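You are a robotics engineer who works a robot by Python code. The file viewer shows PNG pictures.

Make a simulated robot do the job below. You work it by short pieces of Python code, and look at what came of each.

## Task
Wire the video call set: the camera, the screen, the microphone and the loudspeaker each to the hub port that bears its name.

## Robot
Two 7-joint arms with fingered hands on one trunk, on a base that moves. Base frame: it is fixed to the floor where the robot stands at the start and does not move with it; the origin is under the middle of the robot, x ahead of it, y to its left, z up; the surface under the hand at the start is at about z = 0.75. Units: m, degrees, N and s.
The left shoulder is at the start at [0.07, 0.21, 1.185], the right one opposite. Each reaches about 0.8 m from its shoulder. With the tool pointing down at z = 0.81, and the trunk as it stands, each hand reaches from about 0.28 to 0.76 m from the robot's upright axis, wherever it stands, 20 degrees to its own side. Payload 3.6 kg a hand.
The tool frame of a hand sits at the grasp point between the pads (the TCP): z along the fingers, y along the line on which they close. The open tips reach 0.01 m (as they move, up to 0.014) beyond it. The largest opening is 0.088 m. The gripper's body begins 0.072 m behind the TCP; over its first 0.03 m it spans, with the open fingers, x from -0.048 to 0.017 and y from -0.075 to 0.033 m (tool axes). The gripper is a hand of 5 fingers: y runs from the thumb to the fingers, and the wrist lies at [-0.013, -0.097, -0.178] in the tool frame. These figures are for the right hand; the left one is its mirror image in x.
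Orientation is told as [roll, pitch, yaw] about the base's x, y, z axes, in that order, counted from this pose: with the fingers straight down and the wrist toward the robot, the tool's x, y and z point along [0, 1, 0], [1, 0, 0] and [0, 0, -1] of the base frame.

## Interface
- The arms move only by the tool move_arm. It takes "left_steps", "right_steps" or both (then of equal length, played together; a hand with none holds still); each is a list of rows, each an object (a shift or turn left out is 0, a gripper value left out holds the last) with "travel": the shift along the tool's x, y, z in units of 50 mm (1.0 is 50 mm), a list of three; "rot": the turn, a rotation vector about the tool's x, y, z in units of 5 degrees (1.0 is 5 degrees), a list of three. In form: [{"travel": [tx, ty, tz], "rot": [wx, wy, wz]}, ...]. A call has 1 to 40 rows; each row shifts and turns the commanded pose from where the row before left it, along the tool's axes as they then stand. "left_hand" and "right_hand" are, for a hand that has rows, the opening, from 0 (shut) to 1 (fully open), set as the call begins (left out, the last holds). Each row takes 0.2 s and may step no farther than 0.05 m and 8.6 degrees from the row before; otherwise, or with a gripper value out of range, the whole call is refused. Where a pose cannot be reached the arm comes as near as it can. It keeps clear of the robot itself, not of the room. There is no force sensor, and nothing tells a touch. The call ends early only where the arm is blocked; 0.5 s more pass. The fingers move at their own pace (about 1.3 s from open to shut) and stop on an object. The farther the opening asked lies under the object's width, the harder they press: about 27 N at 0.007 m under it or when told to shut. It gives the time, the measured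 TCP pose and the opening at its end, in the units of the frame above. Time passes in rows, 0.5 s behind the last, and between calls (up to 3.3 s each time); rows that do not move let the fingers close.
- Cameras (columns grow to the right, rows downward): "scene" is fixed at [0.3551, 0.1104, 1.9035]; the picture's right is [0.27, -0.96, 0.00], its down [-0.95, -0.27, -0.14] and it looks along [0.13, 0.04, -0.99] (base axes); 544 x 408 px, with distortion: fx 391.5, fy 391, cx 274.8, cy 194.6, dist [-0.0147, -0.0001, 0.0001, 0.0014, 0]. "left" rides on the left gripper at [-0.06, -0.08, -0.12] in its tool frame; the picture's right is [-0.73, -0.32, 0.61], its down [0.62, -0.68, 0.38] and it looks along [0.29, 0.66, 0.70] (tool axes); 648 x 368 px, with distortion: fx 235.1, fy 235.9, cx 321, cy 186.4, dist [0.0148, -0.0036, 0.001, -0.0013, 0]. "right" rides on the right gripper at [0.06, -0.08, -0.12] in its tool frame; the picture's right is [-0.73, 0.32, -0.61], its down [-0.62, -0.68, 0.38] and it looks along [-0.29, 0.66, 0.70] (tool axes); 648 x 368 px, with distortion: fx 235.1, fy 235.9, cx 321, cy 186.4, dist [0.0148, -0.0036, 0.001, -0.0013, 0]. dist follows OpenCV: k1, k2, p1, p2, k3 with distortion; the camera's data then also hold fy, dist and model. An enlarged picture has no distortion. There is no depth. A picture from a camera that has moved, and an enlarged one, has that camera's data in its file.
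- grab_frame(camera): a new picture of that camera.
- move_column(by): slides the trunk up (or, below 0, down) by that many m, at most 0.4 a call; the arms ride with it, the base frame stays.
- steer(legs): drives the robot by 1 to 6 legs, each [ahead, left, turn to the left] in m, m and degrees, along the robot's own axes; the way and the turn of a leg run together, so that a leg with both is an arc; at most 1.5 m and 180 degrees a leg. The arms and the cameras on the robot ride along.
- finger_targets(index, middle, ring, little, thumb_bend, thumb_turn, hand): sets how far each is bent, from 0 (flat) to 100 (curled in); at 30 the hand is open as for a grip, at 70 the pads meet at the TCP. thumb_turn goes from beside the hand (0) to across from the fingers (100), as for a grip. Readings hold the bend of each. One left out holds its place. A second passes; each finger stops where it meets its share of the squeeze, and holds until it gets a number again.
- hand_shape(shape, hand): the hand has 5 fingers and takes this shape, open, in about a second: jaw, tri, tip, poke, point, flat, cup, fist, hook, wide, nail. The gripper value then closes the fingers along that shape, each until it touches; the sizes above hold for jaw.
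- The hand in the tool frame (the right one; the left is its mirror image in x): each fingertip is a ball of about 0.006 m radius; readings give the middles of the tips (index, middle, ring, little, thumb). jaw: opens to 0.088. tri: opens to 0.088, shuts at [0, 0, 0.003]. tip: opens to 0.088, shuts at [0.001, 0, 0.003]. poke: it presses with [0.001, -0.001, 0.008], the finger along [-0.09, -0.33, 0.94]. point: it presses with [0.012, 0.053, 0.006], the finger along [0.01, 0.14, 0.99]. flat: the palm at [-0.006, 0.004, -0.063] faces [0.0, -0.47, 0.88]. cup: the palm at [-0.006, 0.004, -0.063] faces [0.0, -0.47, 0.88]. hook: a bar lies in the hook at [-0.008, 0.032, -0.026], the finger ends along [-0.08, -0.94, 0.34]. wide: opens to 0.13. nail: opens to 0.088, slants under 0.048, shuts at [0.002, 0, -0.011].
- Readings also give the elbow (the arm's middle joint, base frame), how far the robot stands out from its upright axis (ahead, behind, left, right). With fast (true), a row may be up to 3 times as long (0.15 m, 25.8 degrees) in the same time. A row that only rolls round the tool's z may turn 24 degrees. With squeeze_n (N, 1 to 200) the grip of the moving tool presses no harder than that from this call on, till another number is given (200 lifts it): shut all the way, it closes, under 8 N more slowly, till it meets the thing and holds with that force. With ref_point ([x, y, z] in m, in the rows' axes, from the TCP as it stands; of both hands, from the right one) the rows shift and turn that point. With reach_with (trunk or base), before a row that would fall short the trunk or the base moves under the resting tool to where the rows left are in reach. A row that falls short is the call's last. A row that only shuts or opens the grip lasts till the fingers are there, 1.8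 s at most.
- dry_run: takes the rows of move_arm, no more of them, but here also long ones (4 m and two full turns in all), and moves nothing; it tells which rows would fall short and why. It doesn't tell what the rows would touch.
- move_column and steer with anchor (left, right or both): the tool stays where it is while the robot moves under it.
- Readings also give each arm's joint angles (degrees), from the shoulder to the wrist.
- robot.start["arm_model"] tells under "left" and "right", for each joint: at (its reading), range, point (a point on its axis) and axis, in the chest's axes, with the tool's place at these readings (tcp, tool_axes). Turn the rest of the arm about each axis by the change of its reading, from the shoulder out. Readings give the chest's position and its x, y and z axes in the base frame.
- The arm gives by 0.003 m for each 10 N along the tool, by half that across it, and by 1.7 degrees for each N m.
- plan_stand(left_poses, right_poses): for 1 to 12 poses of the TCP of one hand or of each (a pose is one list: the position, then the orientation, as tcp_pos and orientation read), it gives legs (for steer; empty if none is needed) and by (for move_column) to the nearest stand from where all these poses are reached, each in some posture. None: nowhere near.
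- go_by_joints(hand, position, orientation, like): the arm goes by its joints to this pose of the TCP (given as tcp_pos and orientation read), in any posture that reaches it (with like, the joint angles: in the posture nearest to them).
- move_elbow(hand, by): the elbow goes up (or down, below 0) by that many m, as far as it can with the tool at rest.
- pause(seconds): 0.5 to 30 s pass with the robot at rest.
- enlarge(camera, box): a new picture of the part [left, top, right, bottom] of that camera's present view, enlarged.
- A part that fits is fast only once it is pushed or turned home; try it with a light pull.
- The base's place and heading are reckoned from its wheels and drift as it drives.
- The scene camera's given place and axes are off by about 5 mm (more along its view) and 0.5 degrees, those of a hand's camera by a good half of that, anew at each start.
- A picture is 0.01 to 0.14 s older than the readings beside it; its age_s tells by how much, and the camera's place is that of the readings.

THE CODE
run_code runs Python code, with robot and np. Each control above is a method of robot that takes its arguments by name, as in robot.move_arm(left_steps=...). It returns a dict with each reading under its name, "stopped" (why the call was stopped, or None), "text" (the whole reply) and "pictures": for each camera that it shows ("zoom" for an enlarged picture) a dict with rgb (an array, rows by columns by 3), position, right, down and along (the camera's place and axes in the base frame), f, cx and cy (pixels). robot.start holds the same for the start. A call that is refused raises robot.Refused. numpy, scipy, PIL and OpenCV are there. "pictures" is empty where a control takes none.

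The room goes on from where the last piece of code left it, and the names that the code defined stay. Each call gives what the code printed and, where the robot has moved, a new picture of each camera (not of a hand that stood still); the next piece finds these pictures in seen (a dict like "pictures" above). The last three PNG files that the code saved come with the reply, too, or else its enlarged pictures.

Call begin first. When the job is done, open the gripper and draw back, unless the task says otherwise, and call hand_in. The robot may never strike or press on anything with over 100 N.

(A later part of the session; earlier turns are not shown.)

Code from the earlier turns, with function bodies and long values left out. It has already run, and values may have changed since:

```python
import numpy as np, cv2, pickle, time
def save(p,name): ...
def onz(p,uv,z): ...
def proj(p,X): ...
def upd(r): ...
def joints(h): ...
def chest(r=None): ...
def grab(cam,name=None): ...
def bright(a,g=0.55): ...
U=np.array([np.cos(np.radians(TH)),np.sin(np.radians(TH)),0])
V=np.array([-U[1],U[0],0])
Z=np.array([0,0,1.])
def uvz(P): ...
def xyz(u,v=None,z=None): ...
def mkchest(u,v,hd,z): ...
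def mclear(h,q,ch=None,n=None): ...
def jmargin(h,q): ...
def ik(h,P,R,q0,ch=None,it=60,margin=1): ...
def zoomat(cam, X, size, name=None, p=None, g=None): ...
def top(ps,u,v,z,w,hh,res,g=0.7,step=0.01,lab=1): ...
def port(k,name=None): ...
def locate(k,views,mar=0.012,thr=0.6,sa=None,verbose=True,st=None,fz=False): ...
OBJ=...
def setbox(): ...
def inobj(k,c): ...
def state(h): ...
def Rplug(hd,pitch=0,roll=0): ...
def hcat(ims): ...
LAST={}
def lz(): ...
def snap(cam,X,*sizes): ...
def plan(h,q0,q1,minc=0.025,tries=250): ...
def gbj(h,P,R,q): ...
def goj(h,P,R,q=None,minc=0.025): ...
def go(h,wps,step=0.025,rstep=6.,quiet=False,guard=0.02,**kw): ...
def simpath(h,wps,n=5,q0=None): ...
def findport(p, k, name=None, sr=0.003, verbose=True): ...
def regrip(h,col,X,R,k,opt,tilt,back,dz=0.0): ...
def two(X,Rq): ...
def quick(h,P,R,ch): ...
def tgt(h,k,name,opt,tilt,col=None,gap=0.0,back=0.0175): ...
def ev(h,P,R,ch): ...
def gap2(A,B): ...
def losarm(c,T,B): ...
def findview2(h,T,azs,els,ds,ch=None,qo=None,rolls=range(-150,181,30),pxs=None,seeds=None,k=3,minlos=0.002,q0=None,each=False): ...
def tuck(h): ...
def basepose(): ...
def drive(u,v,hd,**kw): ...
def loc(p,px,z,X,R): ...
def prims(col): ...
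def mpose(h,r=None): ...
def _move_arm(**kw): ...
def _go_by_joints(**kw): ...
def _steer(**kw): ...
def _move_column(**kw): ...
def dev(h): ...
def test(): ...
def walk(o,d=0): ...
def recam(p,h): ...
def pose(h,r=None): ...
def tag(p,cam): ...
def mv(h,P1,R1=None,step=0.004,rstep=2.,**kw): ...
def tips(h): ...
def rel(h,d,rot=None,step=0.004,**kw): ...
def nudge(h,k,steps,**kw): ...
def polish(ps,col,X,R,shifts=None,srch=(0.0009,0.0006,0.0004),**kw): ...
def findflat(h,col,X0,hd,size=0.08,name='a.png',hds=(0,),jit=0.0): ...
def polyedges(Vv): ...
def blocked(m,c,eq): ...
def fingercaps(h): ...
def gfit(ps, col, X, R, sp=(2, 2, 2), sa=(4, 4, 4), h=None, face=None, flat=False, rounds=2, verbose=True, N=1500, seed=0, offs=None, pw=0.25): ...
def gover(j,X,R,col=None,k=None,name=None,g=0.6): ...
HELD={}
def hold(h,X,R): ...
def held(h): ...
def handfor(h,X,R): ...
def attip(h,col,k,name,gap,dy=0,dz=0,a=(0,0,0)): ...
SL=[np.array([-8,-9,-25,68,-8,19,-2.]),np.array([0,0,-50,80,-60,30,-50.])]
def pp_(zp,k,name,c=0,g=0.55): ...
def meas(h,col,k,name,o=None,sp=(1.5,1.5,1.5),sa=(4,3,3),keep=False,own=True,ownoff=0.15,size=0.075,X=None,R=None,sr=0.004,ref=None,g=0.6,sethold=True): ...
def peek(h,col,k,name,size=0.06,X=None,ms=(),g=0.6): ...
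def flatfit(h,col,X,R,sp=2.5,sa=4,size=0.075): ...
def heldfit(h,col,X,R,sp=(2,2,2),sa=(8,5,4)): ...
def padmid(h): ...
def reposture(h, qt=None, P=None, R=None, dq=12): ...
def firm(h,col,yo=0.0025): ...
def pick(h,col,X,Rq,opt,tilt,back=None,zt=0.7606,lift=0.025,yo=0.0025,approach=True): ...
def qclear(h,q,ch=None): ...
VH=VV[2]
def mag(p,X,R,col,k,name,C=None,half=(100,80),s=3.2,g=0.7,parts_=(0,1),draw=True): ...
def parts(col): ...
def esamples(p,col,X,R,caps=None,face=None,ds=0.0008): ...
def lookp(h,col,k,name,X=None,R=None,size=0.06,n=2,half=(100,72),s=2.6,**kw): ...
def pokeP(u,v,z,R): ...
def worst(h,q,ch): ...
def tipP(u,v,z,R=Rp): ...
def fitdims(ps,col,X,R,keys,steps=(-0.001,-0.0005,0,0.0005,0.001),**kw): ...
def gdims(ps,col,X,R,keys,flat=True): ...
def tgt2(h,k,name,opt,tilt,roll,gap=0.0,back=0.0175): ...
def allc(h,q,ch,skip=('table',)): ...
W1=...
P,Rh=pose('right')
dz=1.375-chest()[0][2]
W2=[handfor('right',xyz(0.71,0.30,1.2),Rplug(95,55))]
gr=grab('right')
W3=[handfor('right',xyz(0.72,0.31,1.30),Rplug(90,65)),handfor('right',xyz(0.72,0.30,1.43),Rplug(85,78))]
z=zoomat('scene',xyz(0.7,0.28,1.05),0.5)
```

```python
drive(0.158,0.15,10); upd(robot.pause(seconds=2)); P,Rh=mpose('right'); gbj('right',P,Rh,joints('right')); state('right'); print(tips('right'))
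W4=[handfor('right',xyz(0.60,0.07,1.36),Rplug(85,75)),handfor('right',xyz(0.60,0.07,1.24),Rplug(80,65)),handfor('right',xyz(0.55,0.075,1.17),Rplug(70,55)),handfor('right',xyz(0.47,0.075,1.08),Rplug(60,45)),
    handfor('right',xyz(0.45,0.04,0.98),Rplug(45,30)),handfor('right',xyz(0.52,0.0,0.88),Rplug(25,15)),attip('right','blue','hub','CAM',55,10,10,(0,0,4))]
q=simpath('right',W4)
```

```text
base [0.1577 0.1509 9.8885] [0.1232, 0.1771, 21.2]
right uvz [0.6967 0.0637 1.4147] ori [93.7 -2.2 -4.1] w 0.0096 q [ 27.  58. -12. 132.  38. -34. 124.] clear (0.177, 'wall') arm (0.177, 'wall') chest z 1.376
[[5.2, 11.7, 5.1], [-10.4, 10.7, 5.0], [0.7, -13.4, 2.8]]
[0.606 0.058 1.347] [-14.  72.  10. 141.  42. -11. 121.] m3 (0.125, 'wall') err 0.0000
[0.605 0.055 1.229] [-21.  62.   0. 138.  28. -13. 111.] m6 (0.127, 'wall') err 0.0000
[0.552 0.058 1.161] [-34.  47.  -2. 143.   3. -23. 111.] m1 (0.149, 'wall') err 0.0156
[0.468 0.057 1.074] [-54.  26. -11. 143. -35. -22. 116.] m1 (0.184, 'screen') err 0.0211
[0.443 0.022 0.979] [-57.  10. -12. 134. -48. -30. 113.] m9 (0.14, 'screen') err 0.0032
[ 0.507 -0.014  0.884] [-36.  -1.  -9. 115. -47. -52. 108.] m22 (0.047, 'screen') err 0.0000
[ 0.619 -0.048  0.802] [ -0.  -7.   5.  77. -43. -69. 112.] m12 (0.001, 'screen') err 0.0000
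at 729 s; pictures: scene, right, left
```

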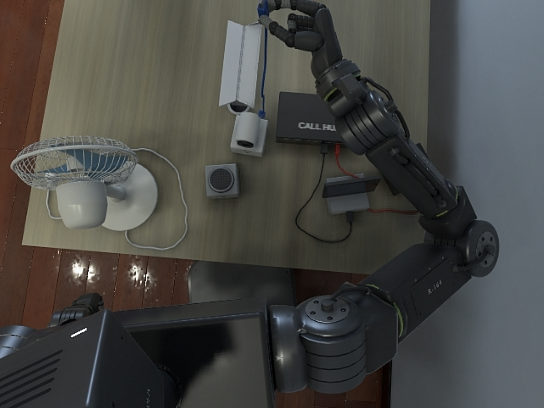

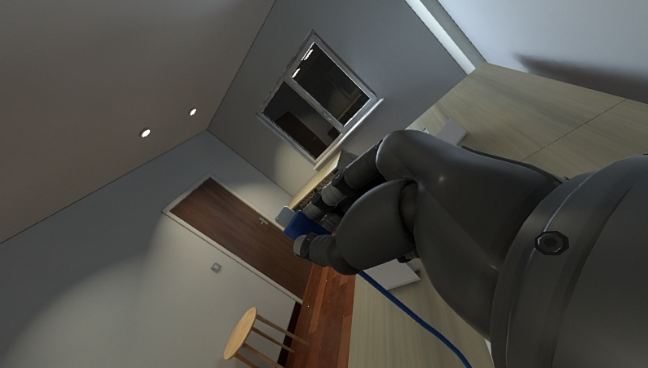

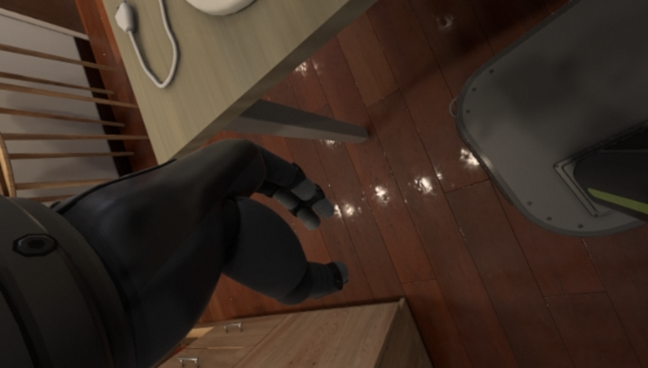

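```python
W4=[handfor('right',xyz(0.61,0.075,1.38),Rplug(88,72)),handfor('right',xyz(0.60,0.085,1.26),Rplug(85,55))]
go('right',W4,step=0.012,rstep=4); upd(robot.pause(seconds=1.5))
W5=[handfor('right',xyz(0.575,0.09,1.17),Rplug(78,40)),handfor('right',xyz(0.51,0.09,1.08),Rplug(65,28)),handfor('right',xyz(0.47,0.06,0.98),Rplug(50,20)),handfor('right',xyz(0.52,0.02,0.88),Rplug(25,10)),attip('right','blue','hub','CAM',55,25,10,(0,0,4))]
q=simpath('right',W5)
g=grab('scene'); z=zoomat('scene',xyz(0.58,0.08,0.85),0.4); print(uvz(onz(g,proj(g,xyz(0.6,0.085,0.8)),0.8)))
im=np.ascontiguousarray(bright(z,0.6))
for zz in (0.76,0.9,1.05,1.2): cv2.drawMarker(im,tuple(int(a) for a in proj(z,xyz(0.6,0.085,zz))),(255,0,0),0,8)
save(im,'a.png')
```

```text
right at uvz [0.6061 0.0688 1.2515] err mm [0. 0. 0.] q [ -8.  76.  -5. 141.  38. -20. 111.] (0.123, 'wall')
[0.579 0.072 1.166] [ -8.  65. -17. 143.  20. -40. 107.] m1 (0.127, 'wall') err 0.0106
[0.509 0.071 1.08 ] [-27.  39. -23. 143. -14. -53. 100.] m1 (0.151, 'wall') err 0.0340
[0.464 0.042 0.982] [-44.  22. -22. 138. -38. -54. 102.] m6 (0.141, 'screen') err 0.0245
[0.508 0.006 0.885] [-31.   5. -17. 115. -46. -65. 110.] m16 (0.063, 'screen') err 0.0000
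[ 0.619 -0.033  0.802] [  0.  -4.  -3.  76. -40. -73. 117.] m8 (0.017, 'screen') err 0.0000
[0.6   0.085 0.8  ]
at 742 s; pictures: scene, right, a.png
```

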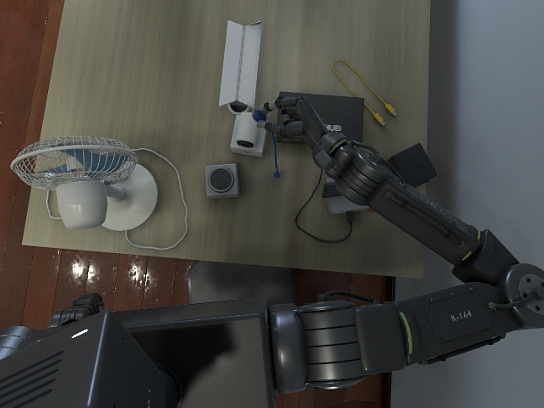

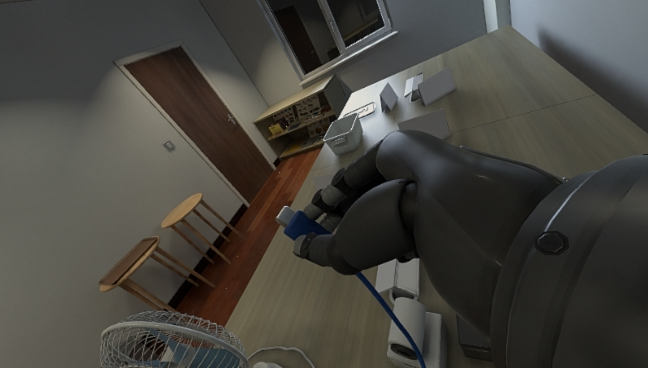

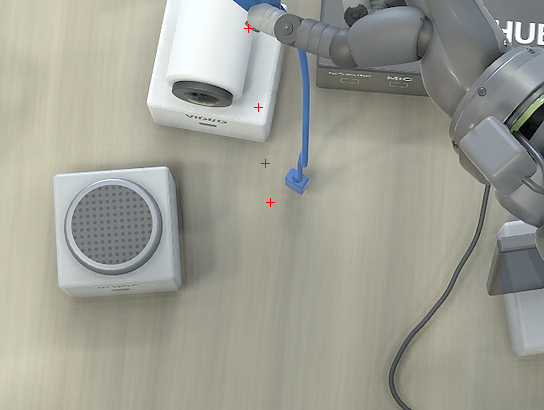

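```python
q=joints('right'); W5=[]
for pos,hds,pts_ in [((0.58,0.11,1.18),(85,70,55),(40,55,70)),((0.53,0.125,1.10),(80,65,50),(30,45,60)),((0.48,0.11,1.02),(70,55,40),(20,35,50)),((0.47,0.06,0.94),(55,40,25),(10,25,40)),((0.53,0.02,0.87),(30,15),(5,15,25))]:
    o=[]
    for hd in hds:
        for pt in pts_:
            P,Rh=handfor('right',xyz(*pos),Rplug(hd,pt)); q2,e,_=ik('right',P,Rh,q)
            if e<1e-3: o.append((min(jmargin('right',q2),12)-np.linalg.norm(q2-q)/25,hd,pt,q2,(P,Rh)))
    o.sort(key=lambda t:-t[0]); q=o[0][3]; W5.append(o[0][4]); print(pos,o[0][1:3],q.round(0),qclear('right',q))
W5.append(attip('right','blue','hub','CAM',55,25,10,(0,0,4))); q=simpath('right',W5)
```

```text
(0.58, 0.11, 1.18) (85, 70) [-14.  53. -18. 130.  24.  -3. 104.] (0.167, 'body')
(0.53, 0.125, 1.1) (80, 60) [-28.  40. -17. 131.  12.  -9.  93.] (0.119, 'body')
(0.48, 0.11, 1.02) (70, 50) [-44.  23. -13. 128.  -3.  -8.  84.] (0.099, 'body')
(0.47, 0.06, 0.94) (55, 40) [-50.   5.  -4. 119. -12.  -5.  79.] (0.083, 'body')
(0.53, 0.02, 0.87) (30, 25) [-36. -22.   9. 108. -41. -19.  88.] (0.027, 'body')
[0.586 0.096 1.168] [-14.  53. -18. 130.  25.  -3. 102.] m14 (0.132, 'wall') err 0.0001
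[0.535 0.109 1.09 ] [-28.  40. -17. 131.  12.  -9.  92.] m13 (0.177, 'wall') err 0.0000
[0.481 0.092 1.013] [-44.  23. -13. 128.  -2.  -8.  83.] m16 (0.152, 'screen') err 0.0000
[0.466 0.042 0.936] [-50.   5.  -4. 119. -11.  -5.  78.] m16 (0.101, 'screen') err 0.0000
[0.518 0.005 0.87 ] [-36. -22.   8. 108. -41. -19.  88.] m1 (0.05, 'screen') err 0.0000
[ 0.619 -0.033  0.802] [  3. -20.  20.  76. -57. -60. 104.] m3 (0.016, 'screen') err 0.0002
at 742 s; pictures: none, as the robot has not moved
```

```python
go('right',W5[:3],step=0.012,rstep=4); a=top(snap('scene',xyz(0.55,0.05,0.76),0.45),0.55,0.05,0.757,0.4,0.4,0.0007,step=0.02,lab=2)
W6=[handfor('right',xyz(0.47,0.06,0.94),Rplug(52,25)),handfor('right',xyz(0.53,0.03,0.87),Rplug(28,8)),attip('right','blue','hub','CAM',55,25,10,(0,0,4))]
simpath('right',W6); go('right',W6,step=0.012,rstep=4); state('right'); print(tips('right'))
b=top(snap('scene',xyz(0.55,0.05,0.76),0.45),0.55,0.05,0.757,0.4,0.4,0.0007,step=0.02,lab=2)
save(hcat([a,b]),'a.png')
```

```text
right at uvz [0.4814 0.0921 1.0129] err mm [ 0. -0.  0.] q [-45.  24. -12. 129.   1.  -8.  80.] (0.207, 'screen')
[0.465 0.041 0.94 ] [-50.  -2.  -5. 128. -19. -26.  71.] m16 (0.112, 'screen') err 0.0000
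[0.519 0.015 0.876] [-31. -22.   2. 112. -48. -45.  82.] m1 (0.062, 'screen') err 0.0000
[ 0.619 -0.033  0.802] [  3. -19.  19.  77. -56. -61. 105.] m4 (0.019, 'screen') err 0.0001
right at uvz [ 0.6194 -0.033   0.8019] err mm [ 0.  0. -0.] q [ -0.  -1.  -5.  78. -37. -74. 118.] (0.078, 'cambarrel')
right uvz [ 0.6194 -0.033   0.8019] ori [ 15.9   5.1 -76.6] w 0.0095 q [ -0.  -1.  -5.  78. -37. -74. 118.] clear (0.02, 'screen') arm (0.078, 'cambarrel') chest z 1.374
[[5.2, 11.7, 5.1], [-10.4, 10.7, 5.0], [0.7, -13.4, 2.8]]
at 764 s; pictures: scene, right, a.png
```

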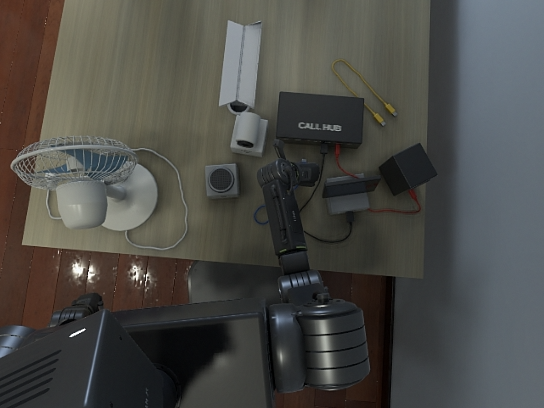

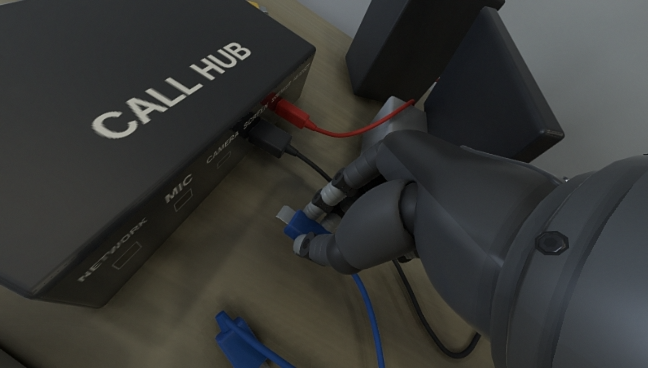

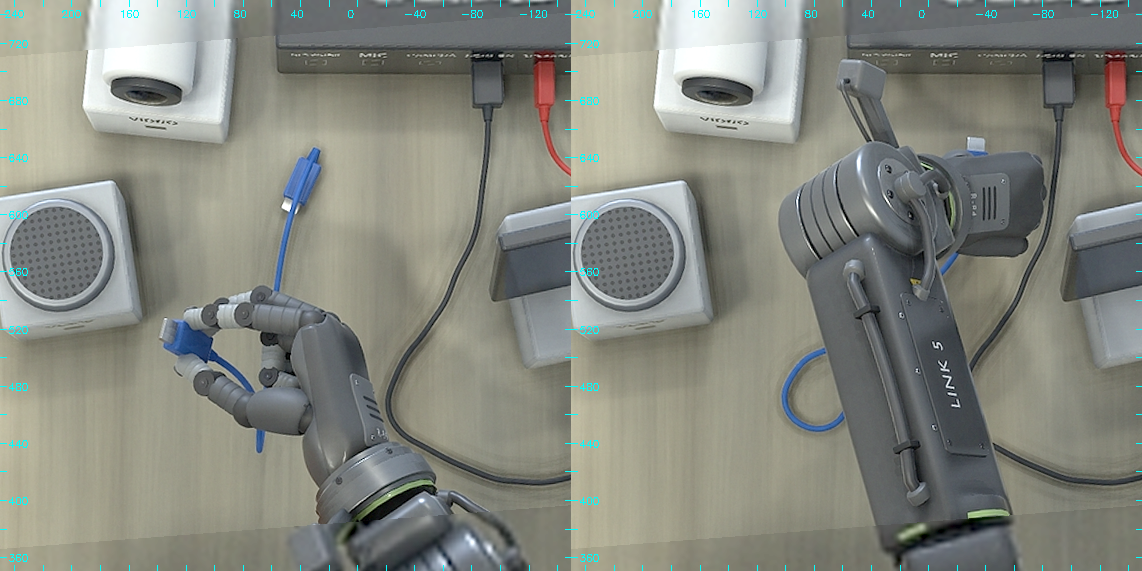

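```python
vr=snap('right',inobj('hub',[0.01,0.01,0.80]),0.25); zt_=zoomat('right',inobj('hub',[0.04,0,0.816]),0.14); zf_=zoomat('right',port('hub','CAM')+V*0.03,0.15)
st=locate('hub',[vr+[zt_,zf_]],mar=0.008,fz=True); st=locate('hub',[vr+[zt_,zf_]],mar=0.008); OBJ['hub']=st; setbox()
zp=zoomat('right',port('hub','CAM'),0.045); c,s=findport(zp,'hub','CAM',0.002); print(uvz(c)*1000)
P,Rh=pose('right'); X,R=held('right'); X=X+Rh[:,1]*(padmid('right')-HELD['right'][0][1]-0.0003)
X,R,i1=heldfit('right','blue',X,R,(2.5,0.5,2.5),(8,5,4))
zb=zoomat('right',xyz(0.62,0.04,0.76),0.09)
save(np.vstack([hcat([i1,pp_(zp,'hub','CAM',c)]),hcat([bright(LAST['pp'][0]),bright(zb)])]),'a.png')
```

```text
hub [ 0.6997 -0.0695 -0.5307] moved mm [0.6 0.3] deg -0.13 dz -0.2 NET/0:0.84,0.1 MIC/0:0.86,0.1 CAM/0:0.81,0.1 SCR/0:0.70,0.1 SPK/0:0.73,0.1 HEA/0:0.81,0.2 t1/0:0.98,0.2 t2/0:0.99,0.1 t3/0:0.99,0.1 t4/0:0.99,0.0
hub [ 0.6996 -0.0694 -0.5157] moved mm [0.5 0.4] deg -0.12 dz -0.0 NET/0:0.83,0.2 MIC/0:0.86,0.1 CAM/0:0.81,0.1 SCR/0:0.70,0.1 SPK/0:0.73,0.1 HEA/0:0.80,0.1 t1/0:0.99,0.2 t2/0:0.99,0.2 t3/0:0.99,0.1 t4/0:0.98,0.1
port hub CAM right off mm [ 0.19 -0.01] score 0.40
[-0.1636 -0.1002 -0.0063]
gfit 203 [203] [ 0.6367 -0.0309  0.7962] [-4.3  4.6 11.8] moved [ 1.1 -0.4  2.2] [ 7.6 -5.1 -3.2] offs 
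in tool [15.1 -1.  10.3]
at 764 s; pictures: a.png
```

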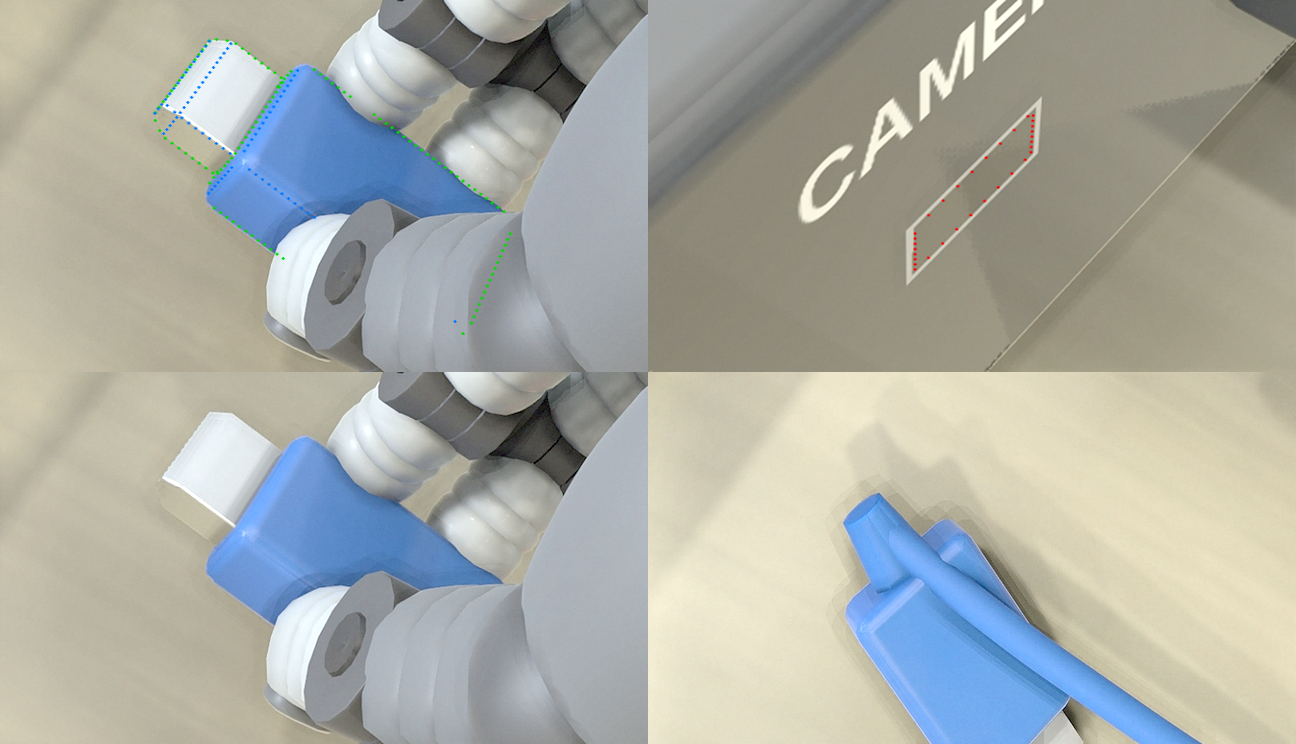

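```python
HELD['right']=(np.array([0.015,-0.001,0.010]),HELD['right'][1])
Wup=[handfor('right',xyz(0.56,0.03,0.88),Rplug(25,10,10)),handfor('right',xyz(0.56,0.06,0.98),Rplug(55,35,10)),handfor('right',xyz(0.59,0.08,1.10),Rplug(80,60,10)),handfor('right',xyz(0.61,0.085,1.20),Rplug(85,75,10)),handfor('right',xyz(0.615,0.085,1.28),Rplug(85,78,10))]
simpath('right',Wup); go('right',Wup,step=0.014,rstep=4); upd(robot.pause(seconds=1.5)); print(tips('right'))
z=zoomat('scene',xyz(0.6,0.06,0.83),0.2); save(bright(z,0.6),'a.png')
```

```text
[0.546 0.02  0.884] [-21.   6. -18. 112. -37. -72. 101.] m9 (0.022, 'screen') err 0.0000
[0.553 0.044 0.976] [-31.  29. -16. 127. -16. -39.  99.] m17 (0.065, 'screen') err 0.0000
[0.591 0.066 1.089] [-17.  58. -20. 124.  13.  -4. 105.] m20 (0.113, 'screen') err 0.0000
[0.612 0.074 1.186] [ -7.  63. -21. 125.  22.   6. 114.] m19 (0.149, 'wall') err 0.0000
[0.617 0.075 1.265] [ -4.  68. -13. 132.  28.  -0. 119.] m12 (0.139, 'wall') err 0.0000
right at uvz [0.6173 0.0747 1.2654] err mm [ 0. -0. -0.] q [ -6.  68. -12. 132.  28.  -0. 119.] (0.137, 'wall')
[[5.2, 11.7, 5.1], [-10.4, 10.7, 5.0], [0.7, -13.4, 2.8]]
at 782 s; pictures: scene, right, a.png
```

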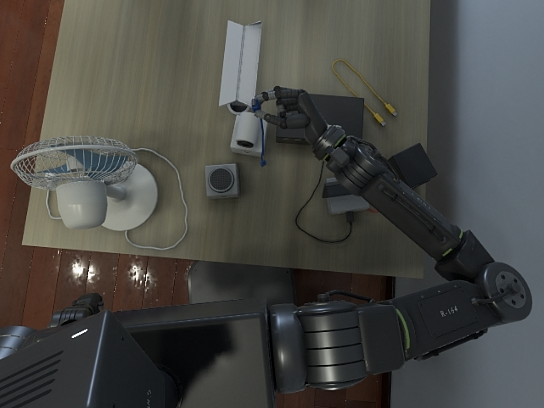

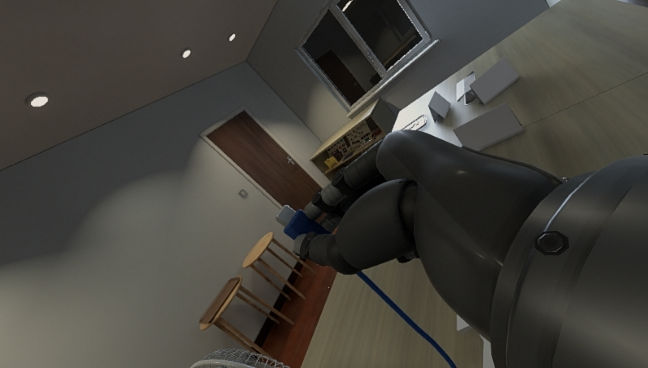

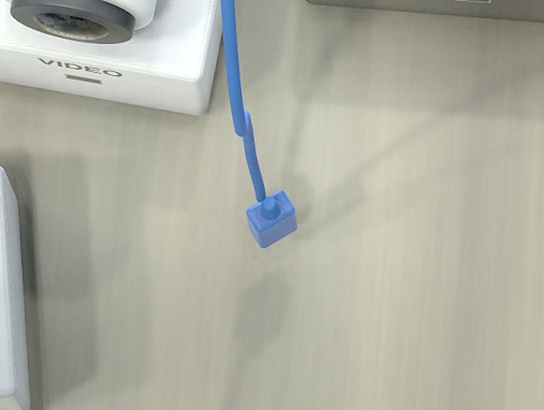

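```python
def autow(h,specs,q=None,roll=0,mm=12):
    q=joints(h) if q is None else q; W=[]
    for pos,hds,pts_ in specs:
        o=[]
        for hd in hds:
            for pt in pts_:
                P,Rh=handfor(h,xyz(*pos),Rplug(hd,pt,roll)); q2,e,_=ik(h,P,Rh,q)
                if e<1e-3: o.append((min(jmargin(h,q2),mm)-np.linalg.norm(q2-q)/25+min(qclear(h,q2)[0],0.05)*200,hd,pt,q2,(P,Rh)))
        o.sort(key=lambda t:-t[0]); q=o[0][3]; W.append(o[0][4]); print(pos,o[0][1:3],q.round(0),qclear(h,q))
    return W
W5=autow('right',[((0.615,0.075,1.225),(85,),(78,)),((0.57,0.09,1.213),(85,75),(78,88)),((0.52,0.11,1.185),(95,85,70,55),(65,78,88)),((0.47,0.13,1.13),(95,85,70,55),(60,75,88)),((0.44,0.13,1.05),(90,80,65,50),(45,60,75))],roll=10)
ims=[]
for w in W5[:3]:
    go('right',[w],step=0.008,rstep=4,quiet=True); ims.append(bright(zoomat('scene',xyz(0.6,0.07,0.78),0.2),0.6)[:,60:490])
save(hcat(ims),'a.png')
```

```text
(0.615, 0.075, 1.225) (85, 78) [ -8.  65. -18. 126.  24.   8. 116.] (0.144, 'wall')
(0.57, 0.09, 1.213) (85, 88) [-18.  53. -15. 127.  21.  14. 110.] (0.169, 'wall')
(0.52, 0.11, 1.185) (85, 88) [-27.  47. -17. 130.  17.  16. 103.] (0.137, 'body')
(0.47, 0.13, 1.13) (95, 75) [-24.  57. -28. 130.  11.  14. 102.] (0.126, 'body')
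(0.44, 0.13, 1.05) (90, 60) [-34.  50. -26. 128.   4.   3.  91.] (0.109, 'body')
at 792 s; pictures: scene, right, a.png
```

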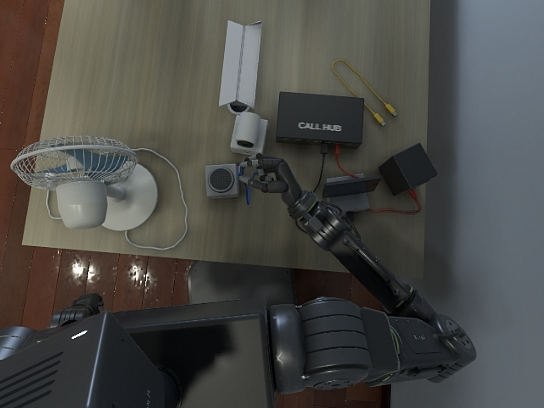

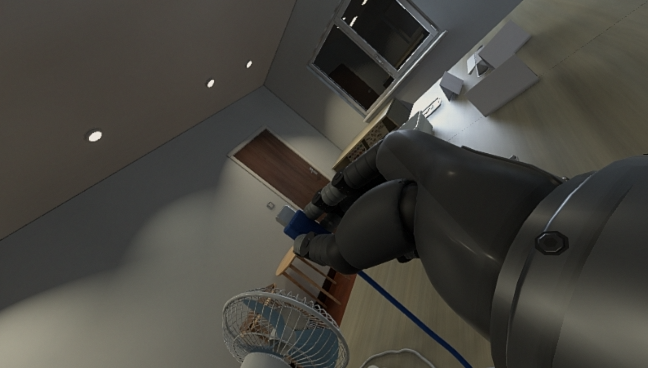

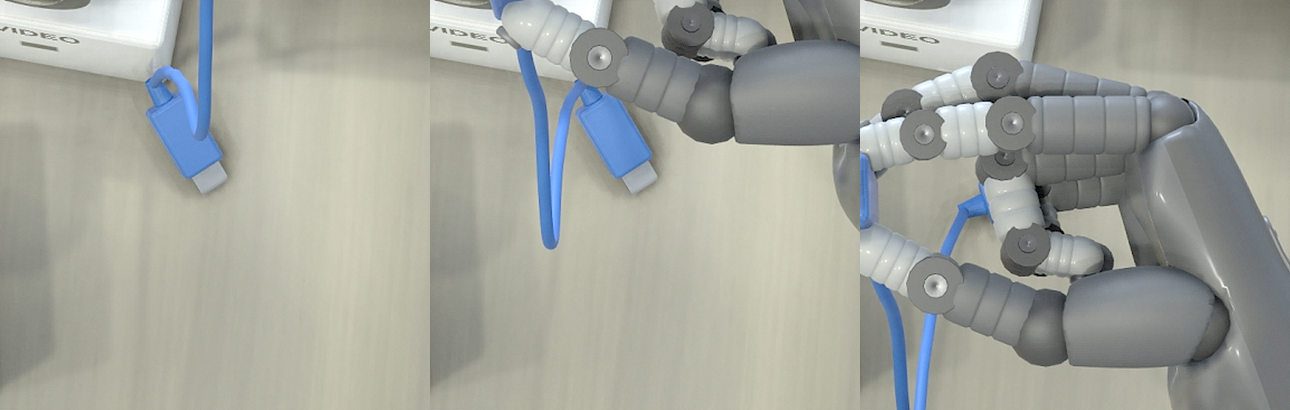

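```python
ims=[]
W6=autow('right',[((0.46,0.125,1.16),(105,95,85),(75,88)),((0.42,0.135,1.11),(105,95,85,70),(60,75,88))],roll=10)
for w in W6:
    go('right',[w],step=0.008,rstep=4,quiet=True); ims.append(top(snap('scene',xyz(0.55,0.08,0.76),0.3),0.55,0.08,0.757,0.25,0.25,0.0005,step=0.02,lab=2))
save(hcat(ims),'a.png')
```

```text
(0.46, 0.125, 1.16) (85, 88) [-37.  42. -19. 131.   8.  20. 100.] (0.096, 'body')
(0.42, 0.135, 1.11) (95, 75) [-34.  52. -26. 130.   3.  16. 100.] (0.089, 'body')
at 798 s; pictures: scene, right, a.png
```

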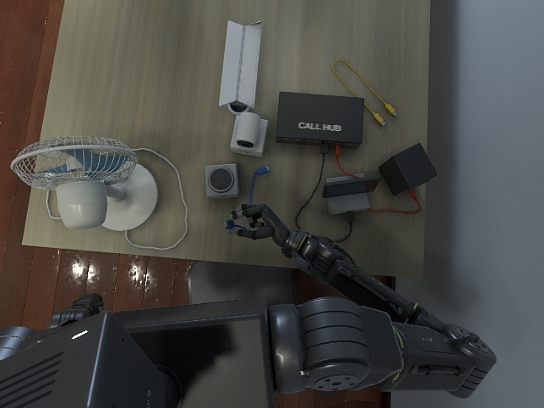

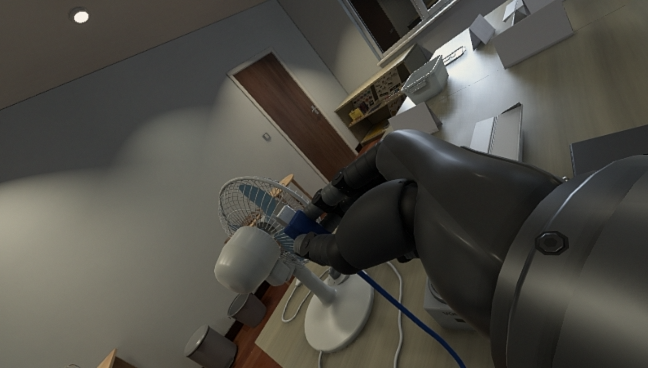

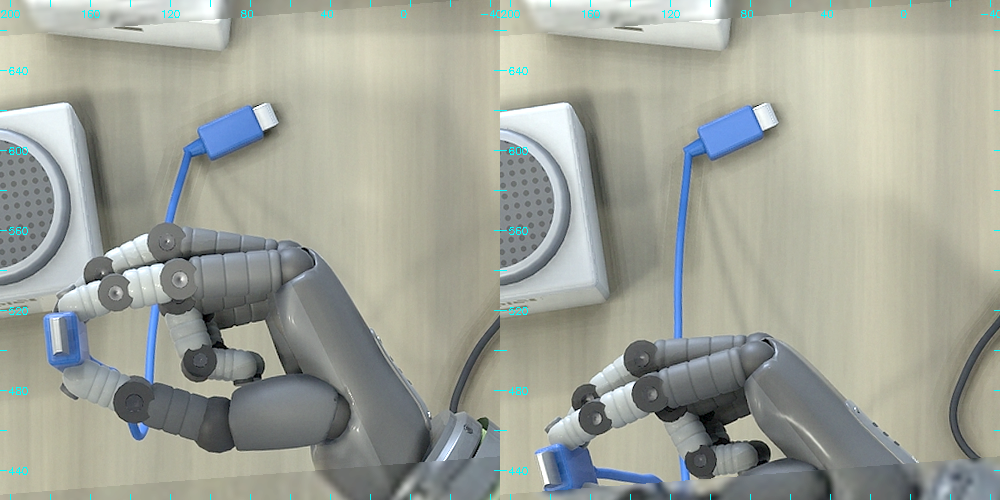

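```python
W7=autow('right',[((0.42,0.10,1.02),(85,70,55),(45,60)),((0.44,0.05,0.93),(60,45),(20,35)),((0.52,0.025,0.86),(35,20),(5,15))],roll=10)
W7.append(attip('right','blue','hub','CAM',50,20,10,(0,0,9)))
simpath('right',W7); go('right',W7,step=0.012,rstep=4); state('right'); print(tips('right'))
P,Rh=pose('right'); X,R=held('right')
X,R,i1=heldfit('right','blue',X,R,(2.5,0.6,2.5),(6,5,4))
b=top(snap('scene',xyz(0.55,0.05,0.76),0.45),0.55,0.05,0.757,0.4,0.4,0.0008,step=0.02,lab=2); save(hcat([i1,b]),'a.png')
```

```text
(0.42, 0.1, 1.02) (85, 60) [-45.  44. -19. 124.   2.  11.  88.] (0.115, 'body')
(0.44, 0.05, 0.93) (60, 35) [-53.  14.  -6. 123.  -9. -13.  74.] (0.1, 'body')
(0.52, 0.025, 0.86) (35, 5) [-31. -14.  -2. 113. -37. -53.  70.] (0.056, 'screen')
[0.422 0.086 1.009] [-45.  44. -19. 124.   1.  11.  89.] m20 (0.159, 'screen') err 0.0000
[0.434 0.033 0.926] [-53.  15.  -7. 123. -12. -13.  77.] m13 (0.112, 'screen') err 0.0000
[0.508 0.013 0.865] [-31. -12.  -3. 113. -37. -54.  72.] m11 (0.056, 'screen') err 0.0000
[ 0.625 -0.033  0.801] [  5. -17.  16.  74. -55. -65. 101.] m6 (0.022, 'screen') err 0.0000
right at uvz [ 0.6245 -0.0326  0.8014] err mm [-0.  0.  0.] q [  3.  -2.  -4.  74. -39. -76. 112.] (0.065, 'cambarrel')
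right uvz [ 0.6245 -0.0326  0.8014] ori [ 11.    2.9 -73.3] w 0.0094 q [  3.  -2.  -4.  74. -39. -76. 112.] clear (0.029, 'screen') arm (0.065, 'cambarrel') chest z 1.375
[[5.2, 11.7, 5.1], [-10.4, 10.7, 5.0], [0.7, -13.4, 2.8]]
gfit 206 [205] [ 0.6413 -0.0299  0.794 ] [-0.5  0.5  9.5] moved [ 0.3 -0.3 -0.5] [ 0.5 -0.5  0.1] offs 
in tool [15.2 -0.7 10.6]
at 811 s; pictures: scene, right, a.png
```

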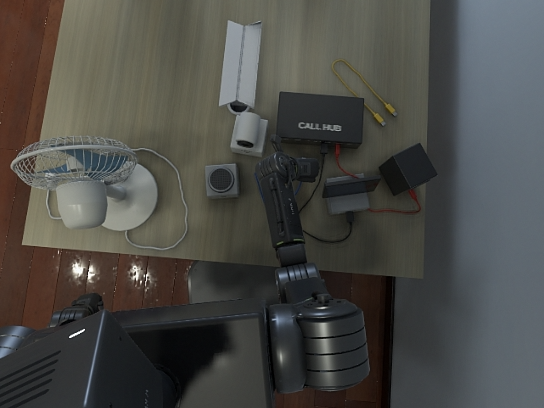

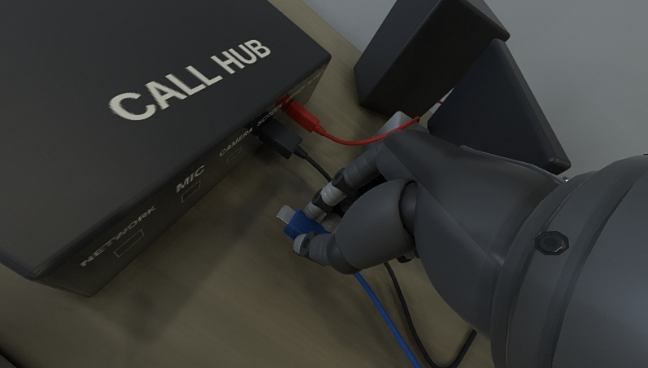

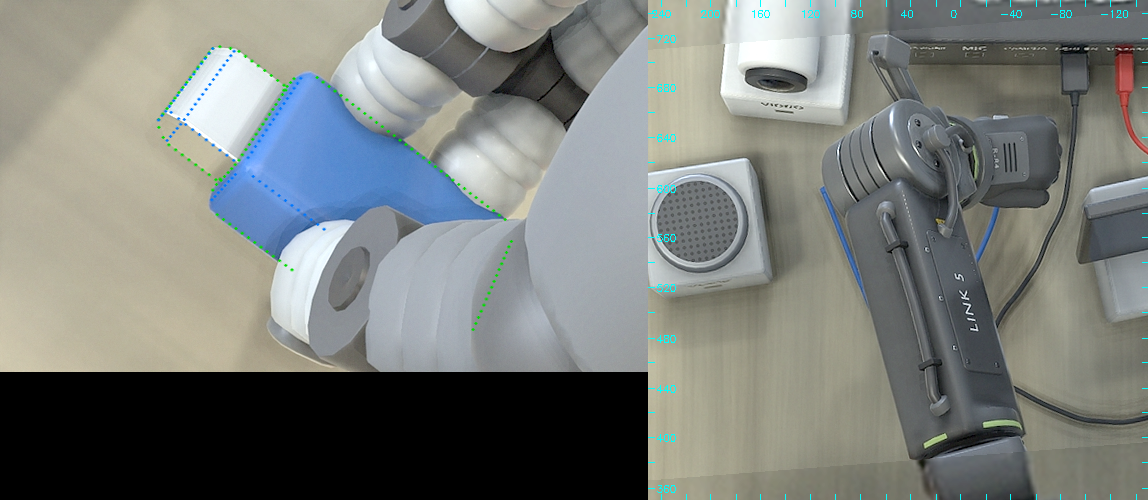

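```python
q=simpath('right',[attip('right','blue','hub','CAM',25,5,2,(0,0,3)),attip('right','blue','hub','CAM',14,0,0),attip('right','blue','hub','CAM',-12,0,0)])
go('right',[attip('right','blue','hub','CAM',25,5,2,(0,0,3)),attip('right','blue','hub','CAM',14,0,0,(0,0,0))],step=0.008,rstep=3); state('right')
VV=findview2('left',port('hub','CAM')-U*0.004,[122,127,132,137],[12,18],[0.33,0.38,0.42],None,q,k=8,each=True,seeds=SL[1:]+[VH[2]],q0=VH[2])
```

```text
[ 0.649 -0.047  0.794] [ 10.  -2.  -6.  62. -44. -76. 116.] m5 (0.032, 'hub') err 0.0000
[ 0.66  -0.051  0.792] [ 13.  -2.  -7.  56. -46. -76. 119.] m5 (0.021, 'hub') err 0.0001
[ 0.686 -0.052  0.792] [ 20.  -2.  -7.  46. -46. -73. 121.] m8 (-0.005, 'hub') err 0.0002
right at uvz [ 0.6601 -0.0513  0.7924] err mm [-0.  0.  0.] q [ 13.  -2.  -6.  56. -46. -76. 118.] (0.024, 'cambarrel')
right uvz [ 0.6601 -0.0513  0.7924] ori [  9.6  -6.6 -73.3] w 0.0094 q [ 13.  -2.  -6.  56. -46. -76. 118.] clear (0.02, 'hub') arm (0.024, 'cambarrel') chest z 1.375
1.19 (132, 12, 0.38, 60, (422, 80)) tcp [0.598 0.192 0.883] [ -5.   6. -34.  77. -28.  15. -20.] (0.042, 'cambarrel') gap 0.072
1.18 (137, 12, 0.38, 60, (430, 150)) tcp [0.565 0.144 0.892] [ -5.   8. -41.  78. -29.  19. -20.] (0.054, 'mic') gap 0.049
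1.17 (137, 18, 0.38, 60, (532, 150)) tcp [0.584 0.176 0.926] [ -8.   6. -33.  82. -17.  23.  -8.] (0.059, 'cambarrel') gap 0.058
1.15 (132, 18, 0.42, 90, (422, 80)) tcp [0.562 0.18  0.957] [-11.  14. -40.  97. -41.   6. -34.] (0.061, 'fanhead') gap 0.062
1.13 (127, 18, 0.42, 120, (422, 80)) tcp [0.547 0.157 0.972] [-10.  14. -39.  94. -54.  22. -50.] (0.055, 'fanhead') gap 0.049
1.12 (127, 12, 0.42, 120, (430, 150)) tcp [0.518 0.146 0.917] [ -7.  16. -42.  84. -56.  30. -52.] (0.045, 'fanmotor') gap 0.071
1.06 (122, 12, 0.42, 150, (422, 80)) tcp [0.512 0.16  0.934] [ -9.   9. -30.  73. -54.  53. -87.] (0.044, 'fanmotor') gap 0.079
1.03 (122, 18, 0.42, 180, (422, 80)) tcp [0.482 0.134 0.93 ] [  -9.   10.  -31.   79.  -71.   51. -101.] (0.042, 'fanmotor') gap 0.077
at 813 s; pictures: scene, right
```

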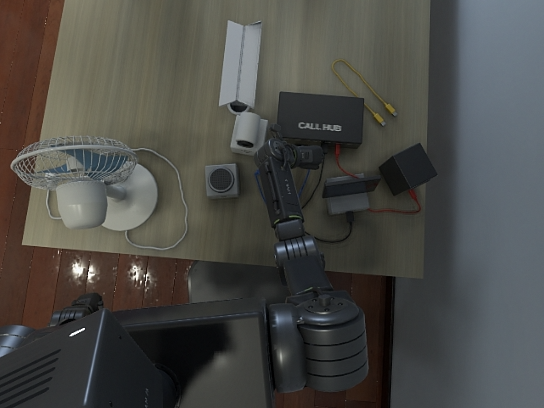

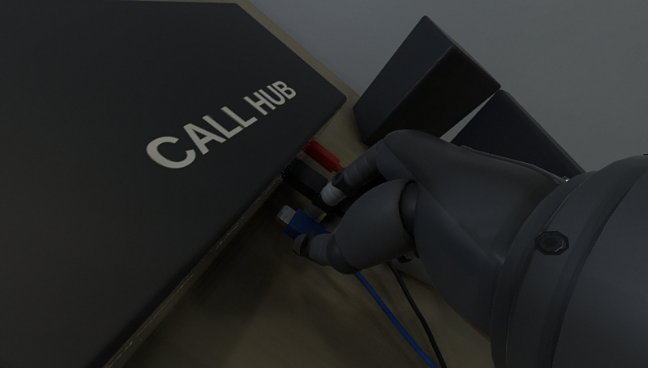

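```python
VC_=VV[5]; print(plan('left',joints('left'),VC_[2]))
goj('left',*VC_)
X,R=meas('right','blue','hub','CAM',sa=(5,3,3),sr=0.004,size=0.07,g=0.5)
```

```text
([array([-50.3201,  13.336 , -11.9608, 109.1086, -15.2122, -31.3425,  -2.0383]), array([ -7.0001,  16.0685, -42.2134,  84.3003, -55.8337,  30.3366, -51.817 ])], (0.034, 'table'))
left goj legs 2 (0.034, 'table') uvz [0.5179 0.1462 0.9167] q [ -7.  16. -42.  85. -55.  30. -52.] dq 1 (0.048, 'fanmotor')
port hub CAM left off mm [0.87 0.94] score 0.40
gfit 413 [173, 204] [ 0.6769 -0.0499  0.7847] [-0.3  1.5 -1.9] moved [0.1 0.1 0.2] [-1.9 -1.5  0.2] offs [-0.   0.   0.1  0. ]
TIP (in,left,up) mm [-13.88   0.14   0.39] FRONT [-22.88   0.1    0.16] ypr [ 0.2  1.5 -1.9]
in tool [15.3 -0.7 10.4]
at 816 s; pictures: scene, left, a.png
```

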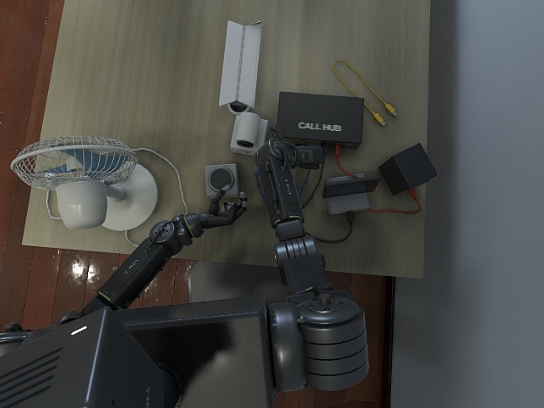

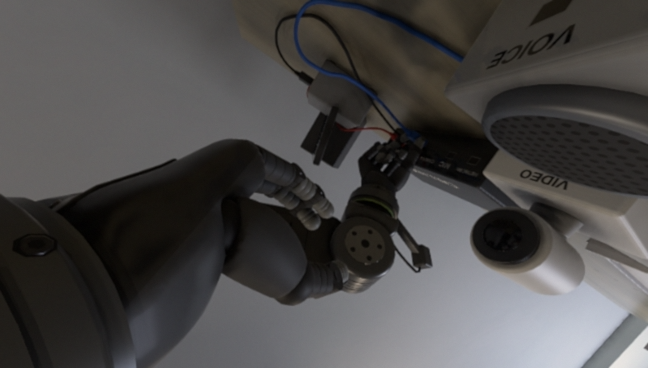

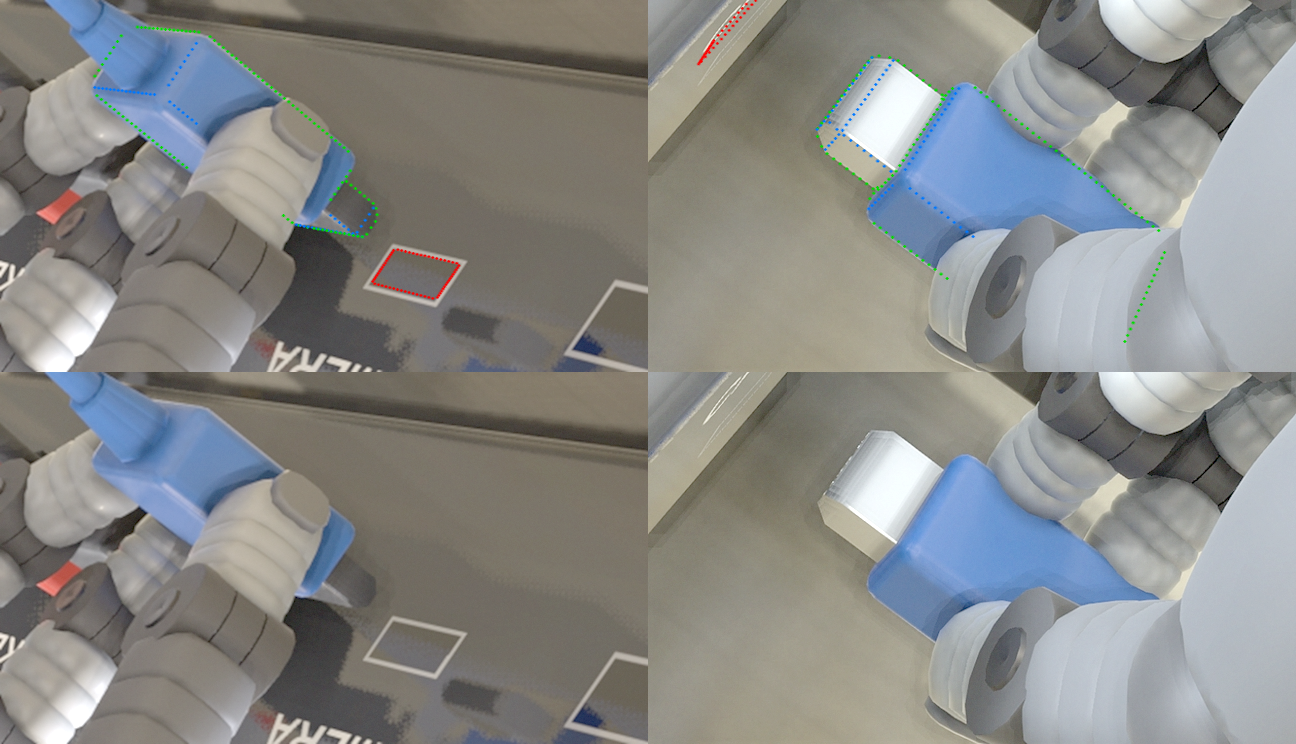

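```python
mv('right',*attip('right','blue','hub','CAM',4.5,0,0,(0,0,-0.5)),step=0.003); upd(robot.pause(seconds=0.5))
X,R=meas('right','blue','hub','CAM',sp=(1,1,1),sa=(2,2,2),keep=True,size=0.07,g=0.5); print(tips('right'),dev('right'))
```

```text
gfit 352 [177, 203] [ 0.6866 -0.05    0.7839] [-0.4  0.4 -2.1] moved [ 0.3  0.1 -0.6] [-1.6 -0.4  0.1] offs [ 0.  -0.   0.5 -0. ]
TIP (in,left,up) mm [-4.2   0.09 -0.51] FRONT [-13.2    0.08  -0.56] ypr [ 0.1  0.4 -2.1]
in tool [15.6 -0.8 11. ]
[[5.2, 11.7, 5.1], [-10.4, 10.7, 5.0], [0.7, -13.4, 2.8]] (array([ 1. , -0.7, -0.1]), array([-0.26,  0.04,  0.17]))
at 818 s; pictures: scene, right, a.png
```

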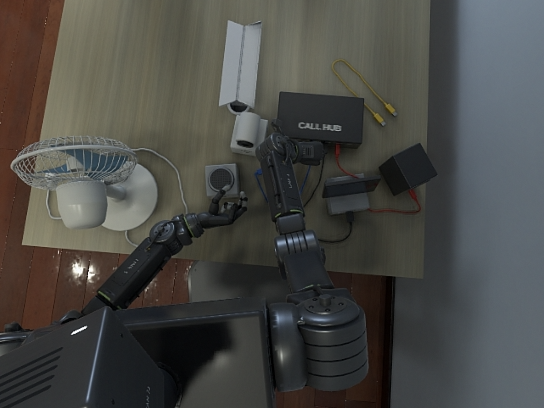

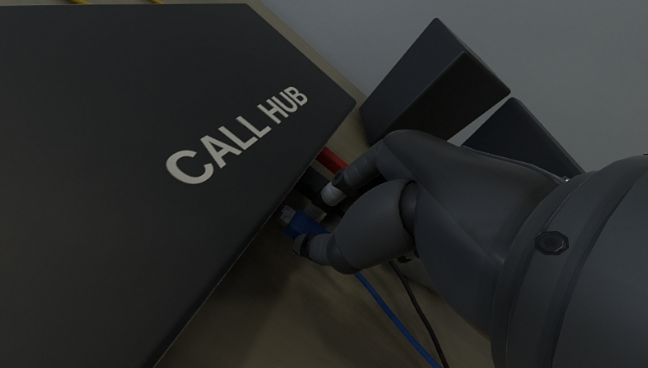

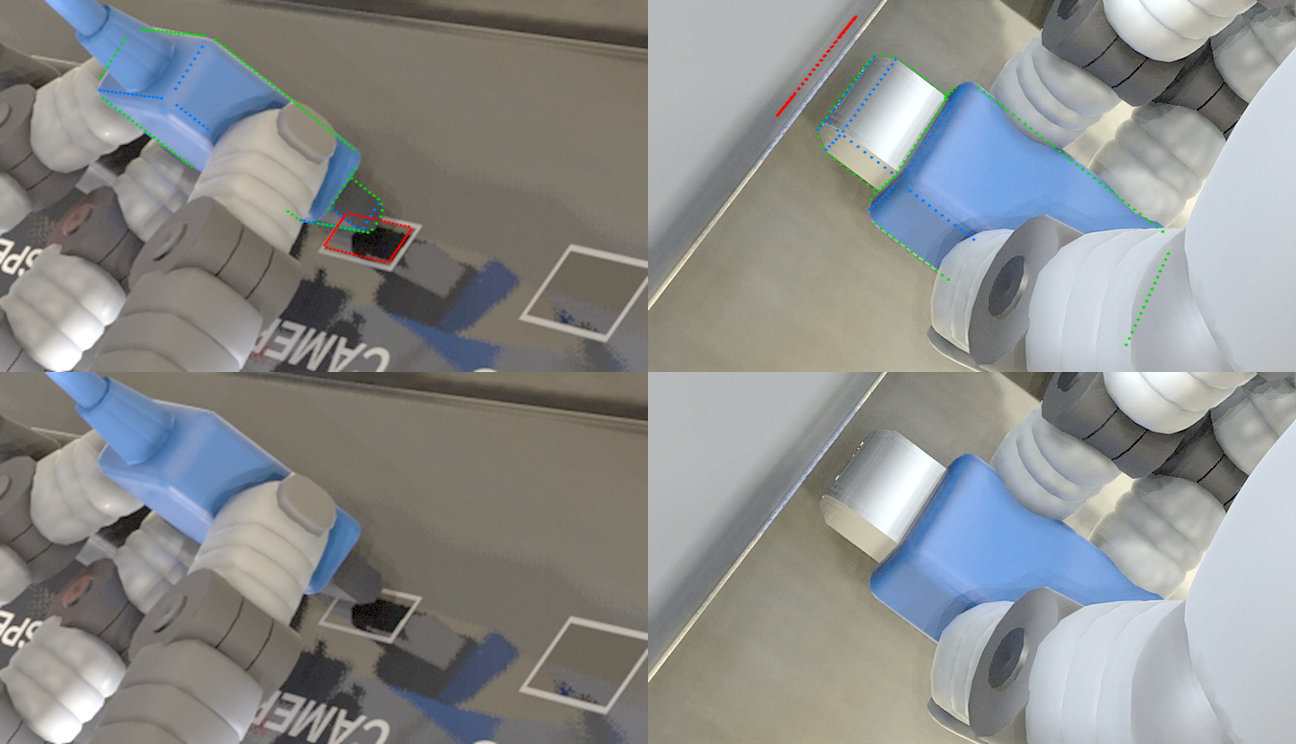

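```python
mv('right',*attip('right','blue','hub','CAM',0.8,0,0,(0,0,-0.5)),step=0.002); a=lookp('right','blue','hub','CAM',n=1)
nudge('right','hub',[(1,0,0)]*5); b=lookp('right','blue','hub','CAM',n=1)
save(hcat([a,b]),'a.png')
```

```text
nudge [5 0 0] lag [-0.2 -1.7 -0.4] [ 0.1 -0.   0.2] [[5.2, 11.7, 5.1], [-10.4, 10.7, 5.0], [0.7, -13.4, 2.8]]
at 821 s; pictures: scene, right, a.png
```

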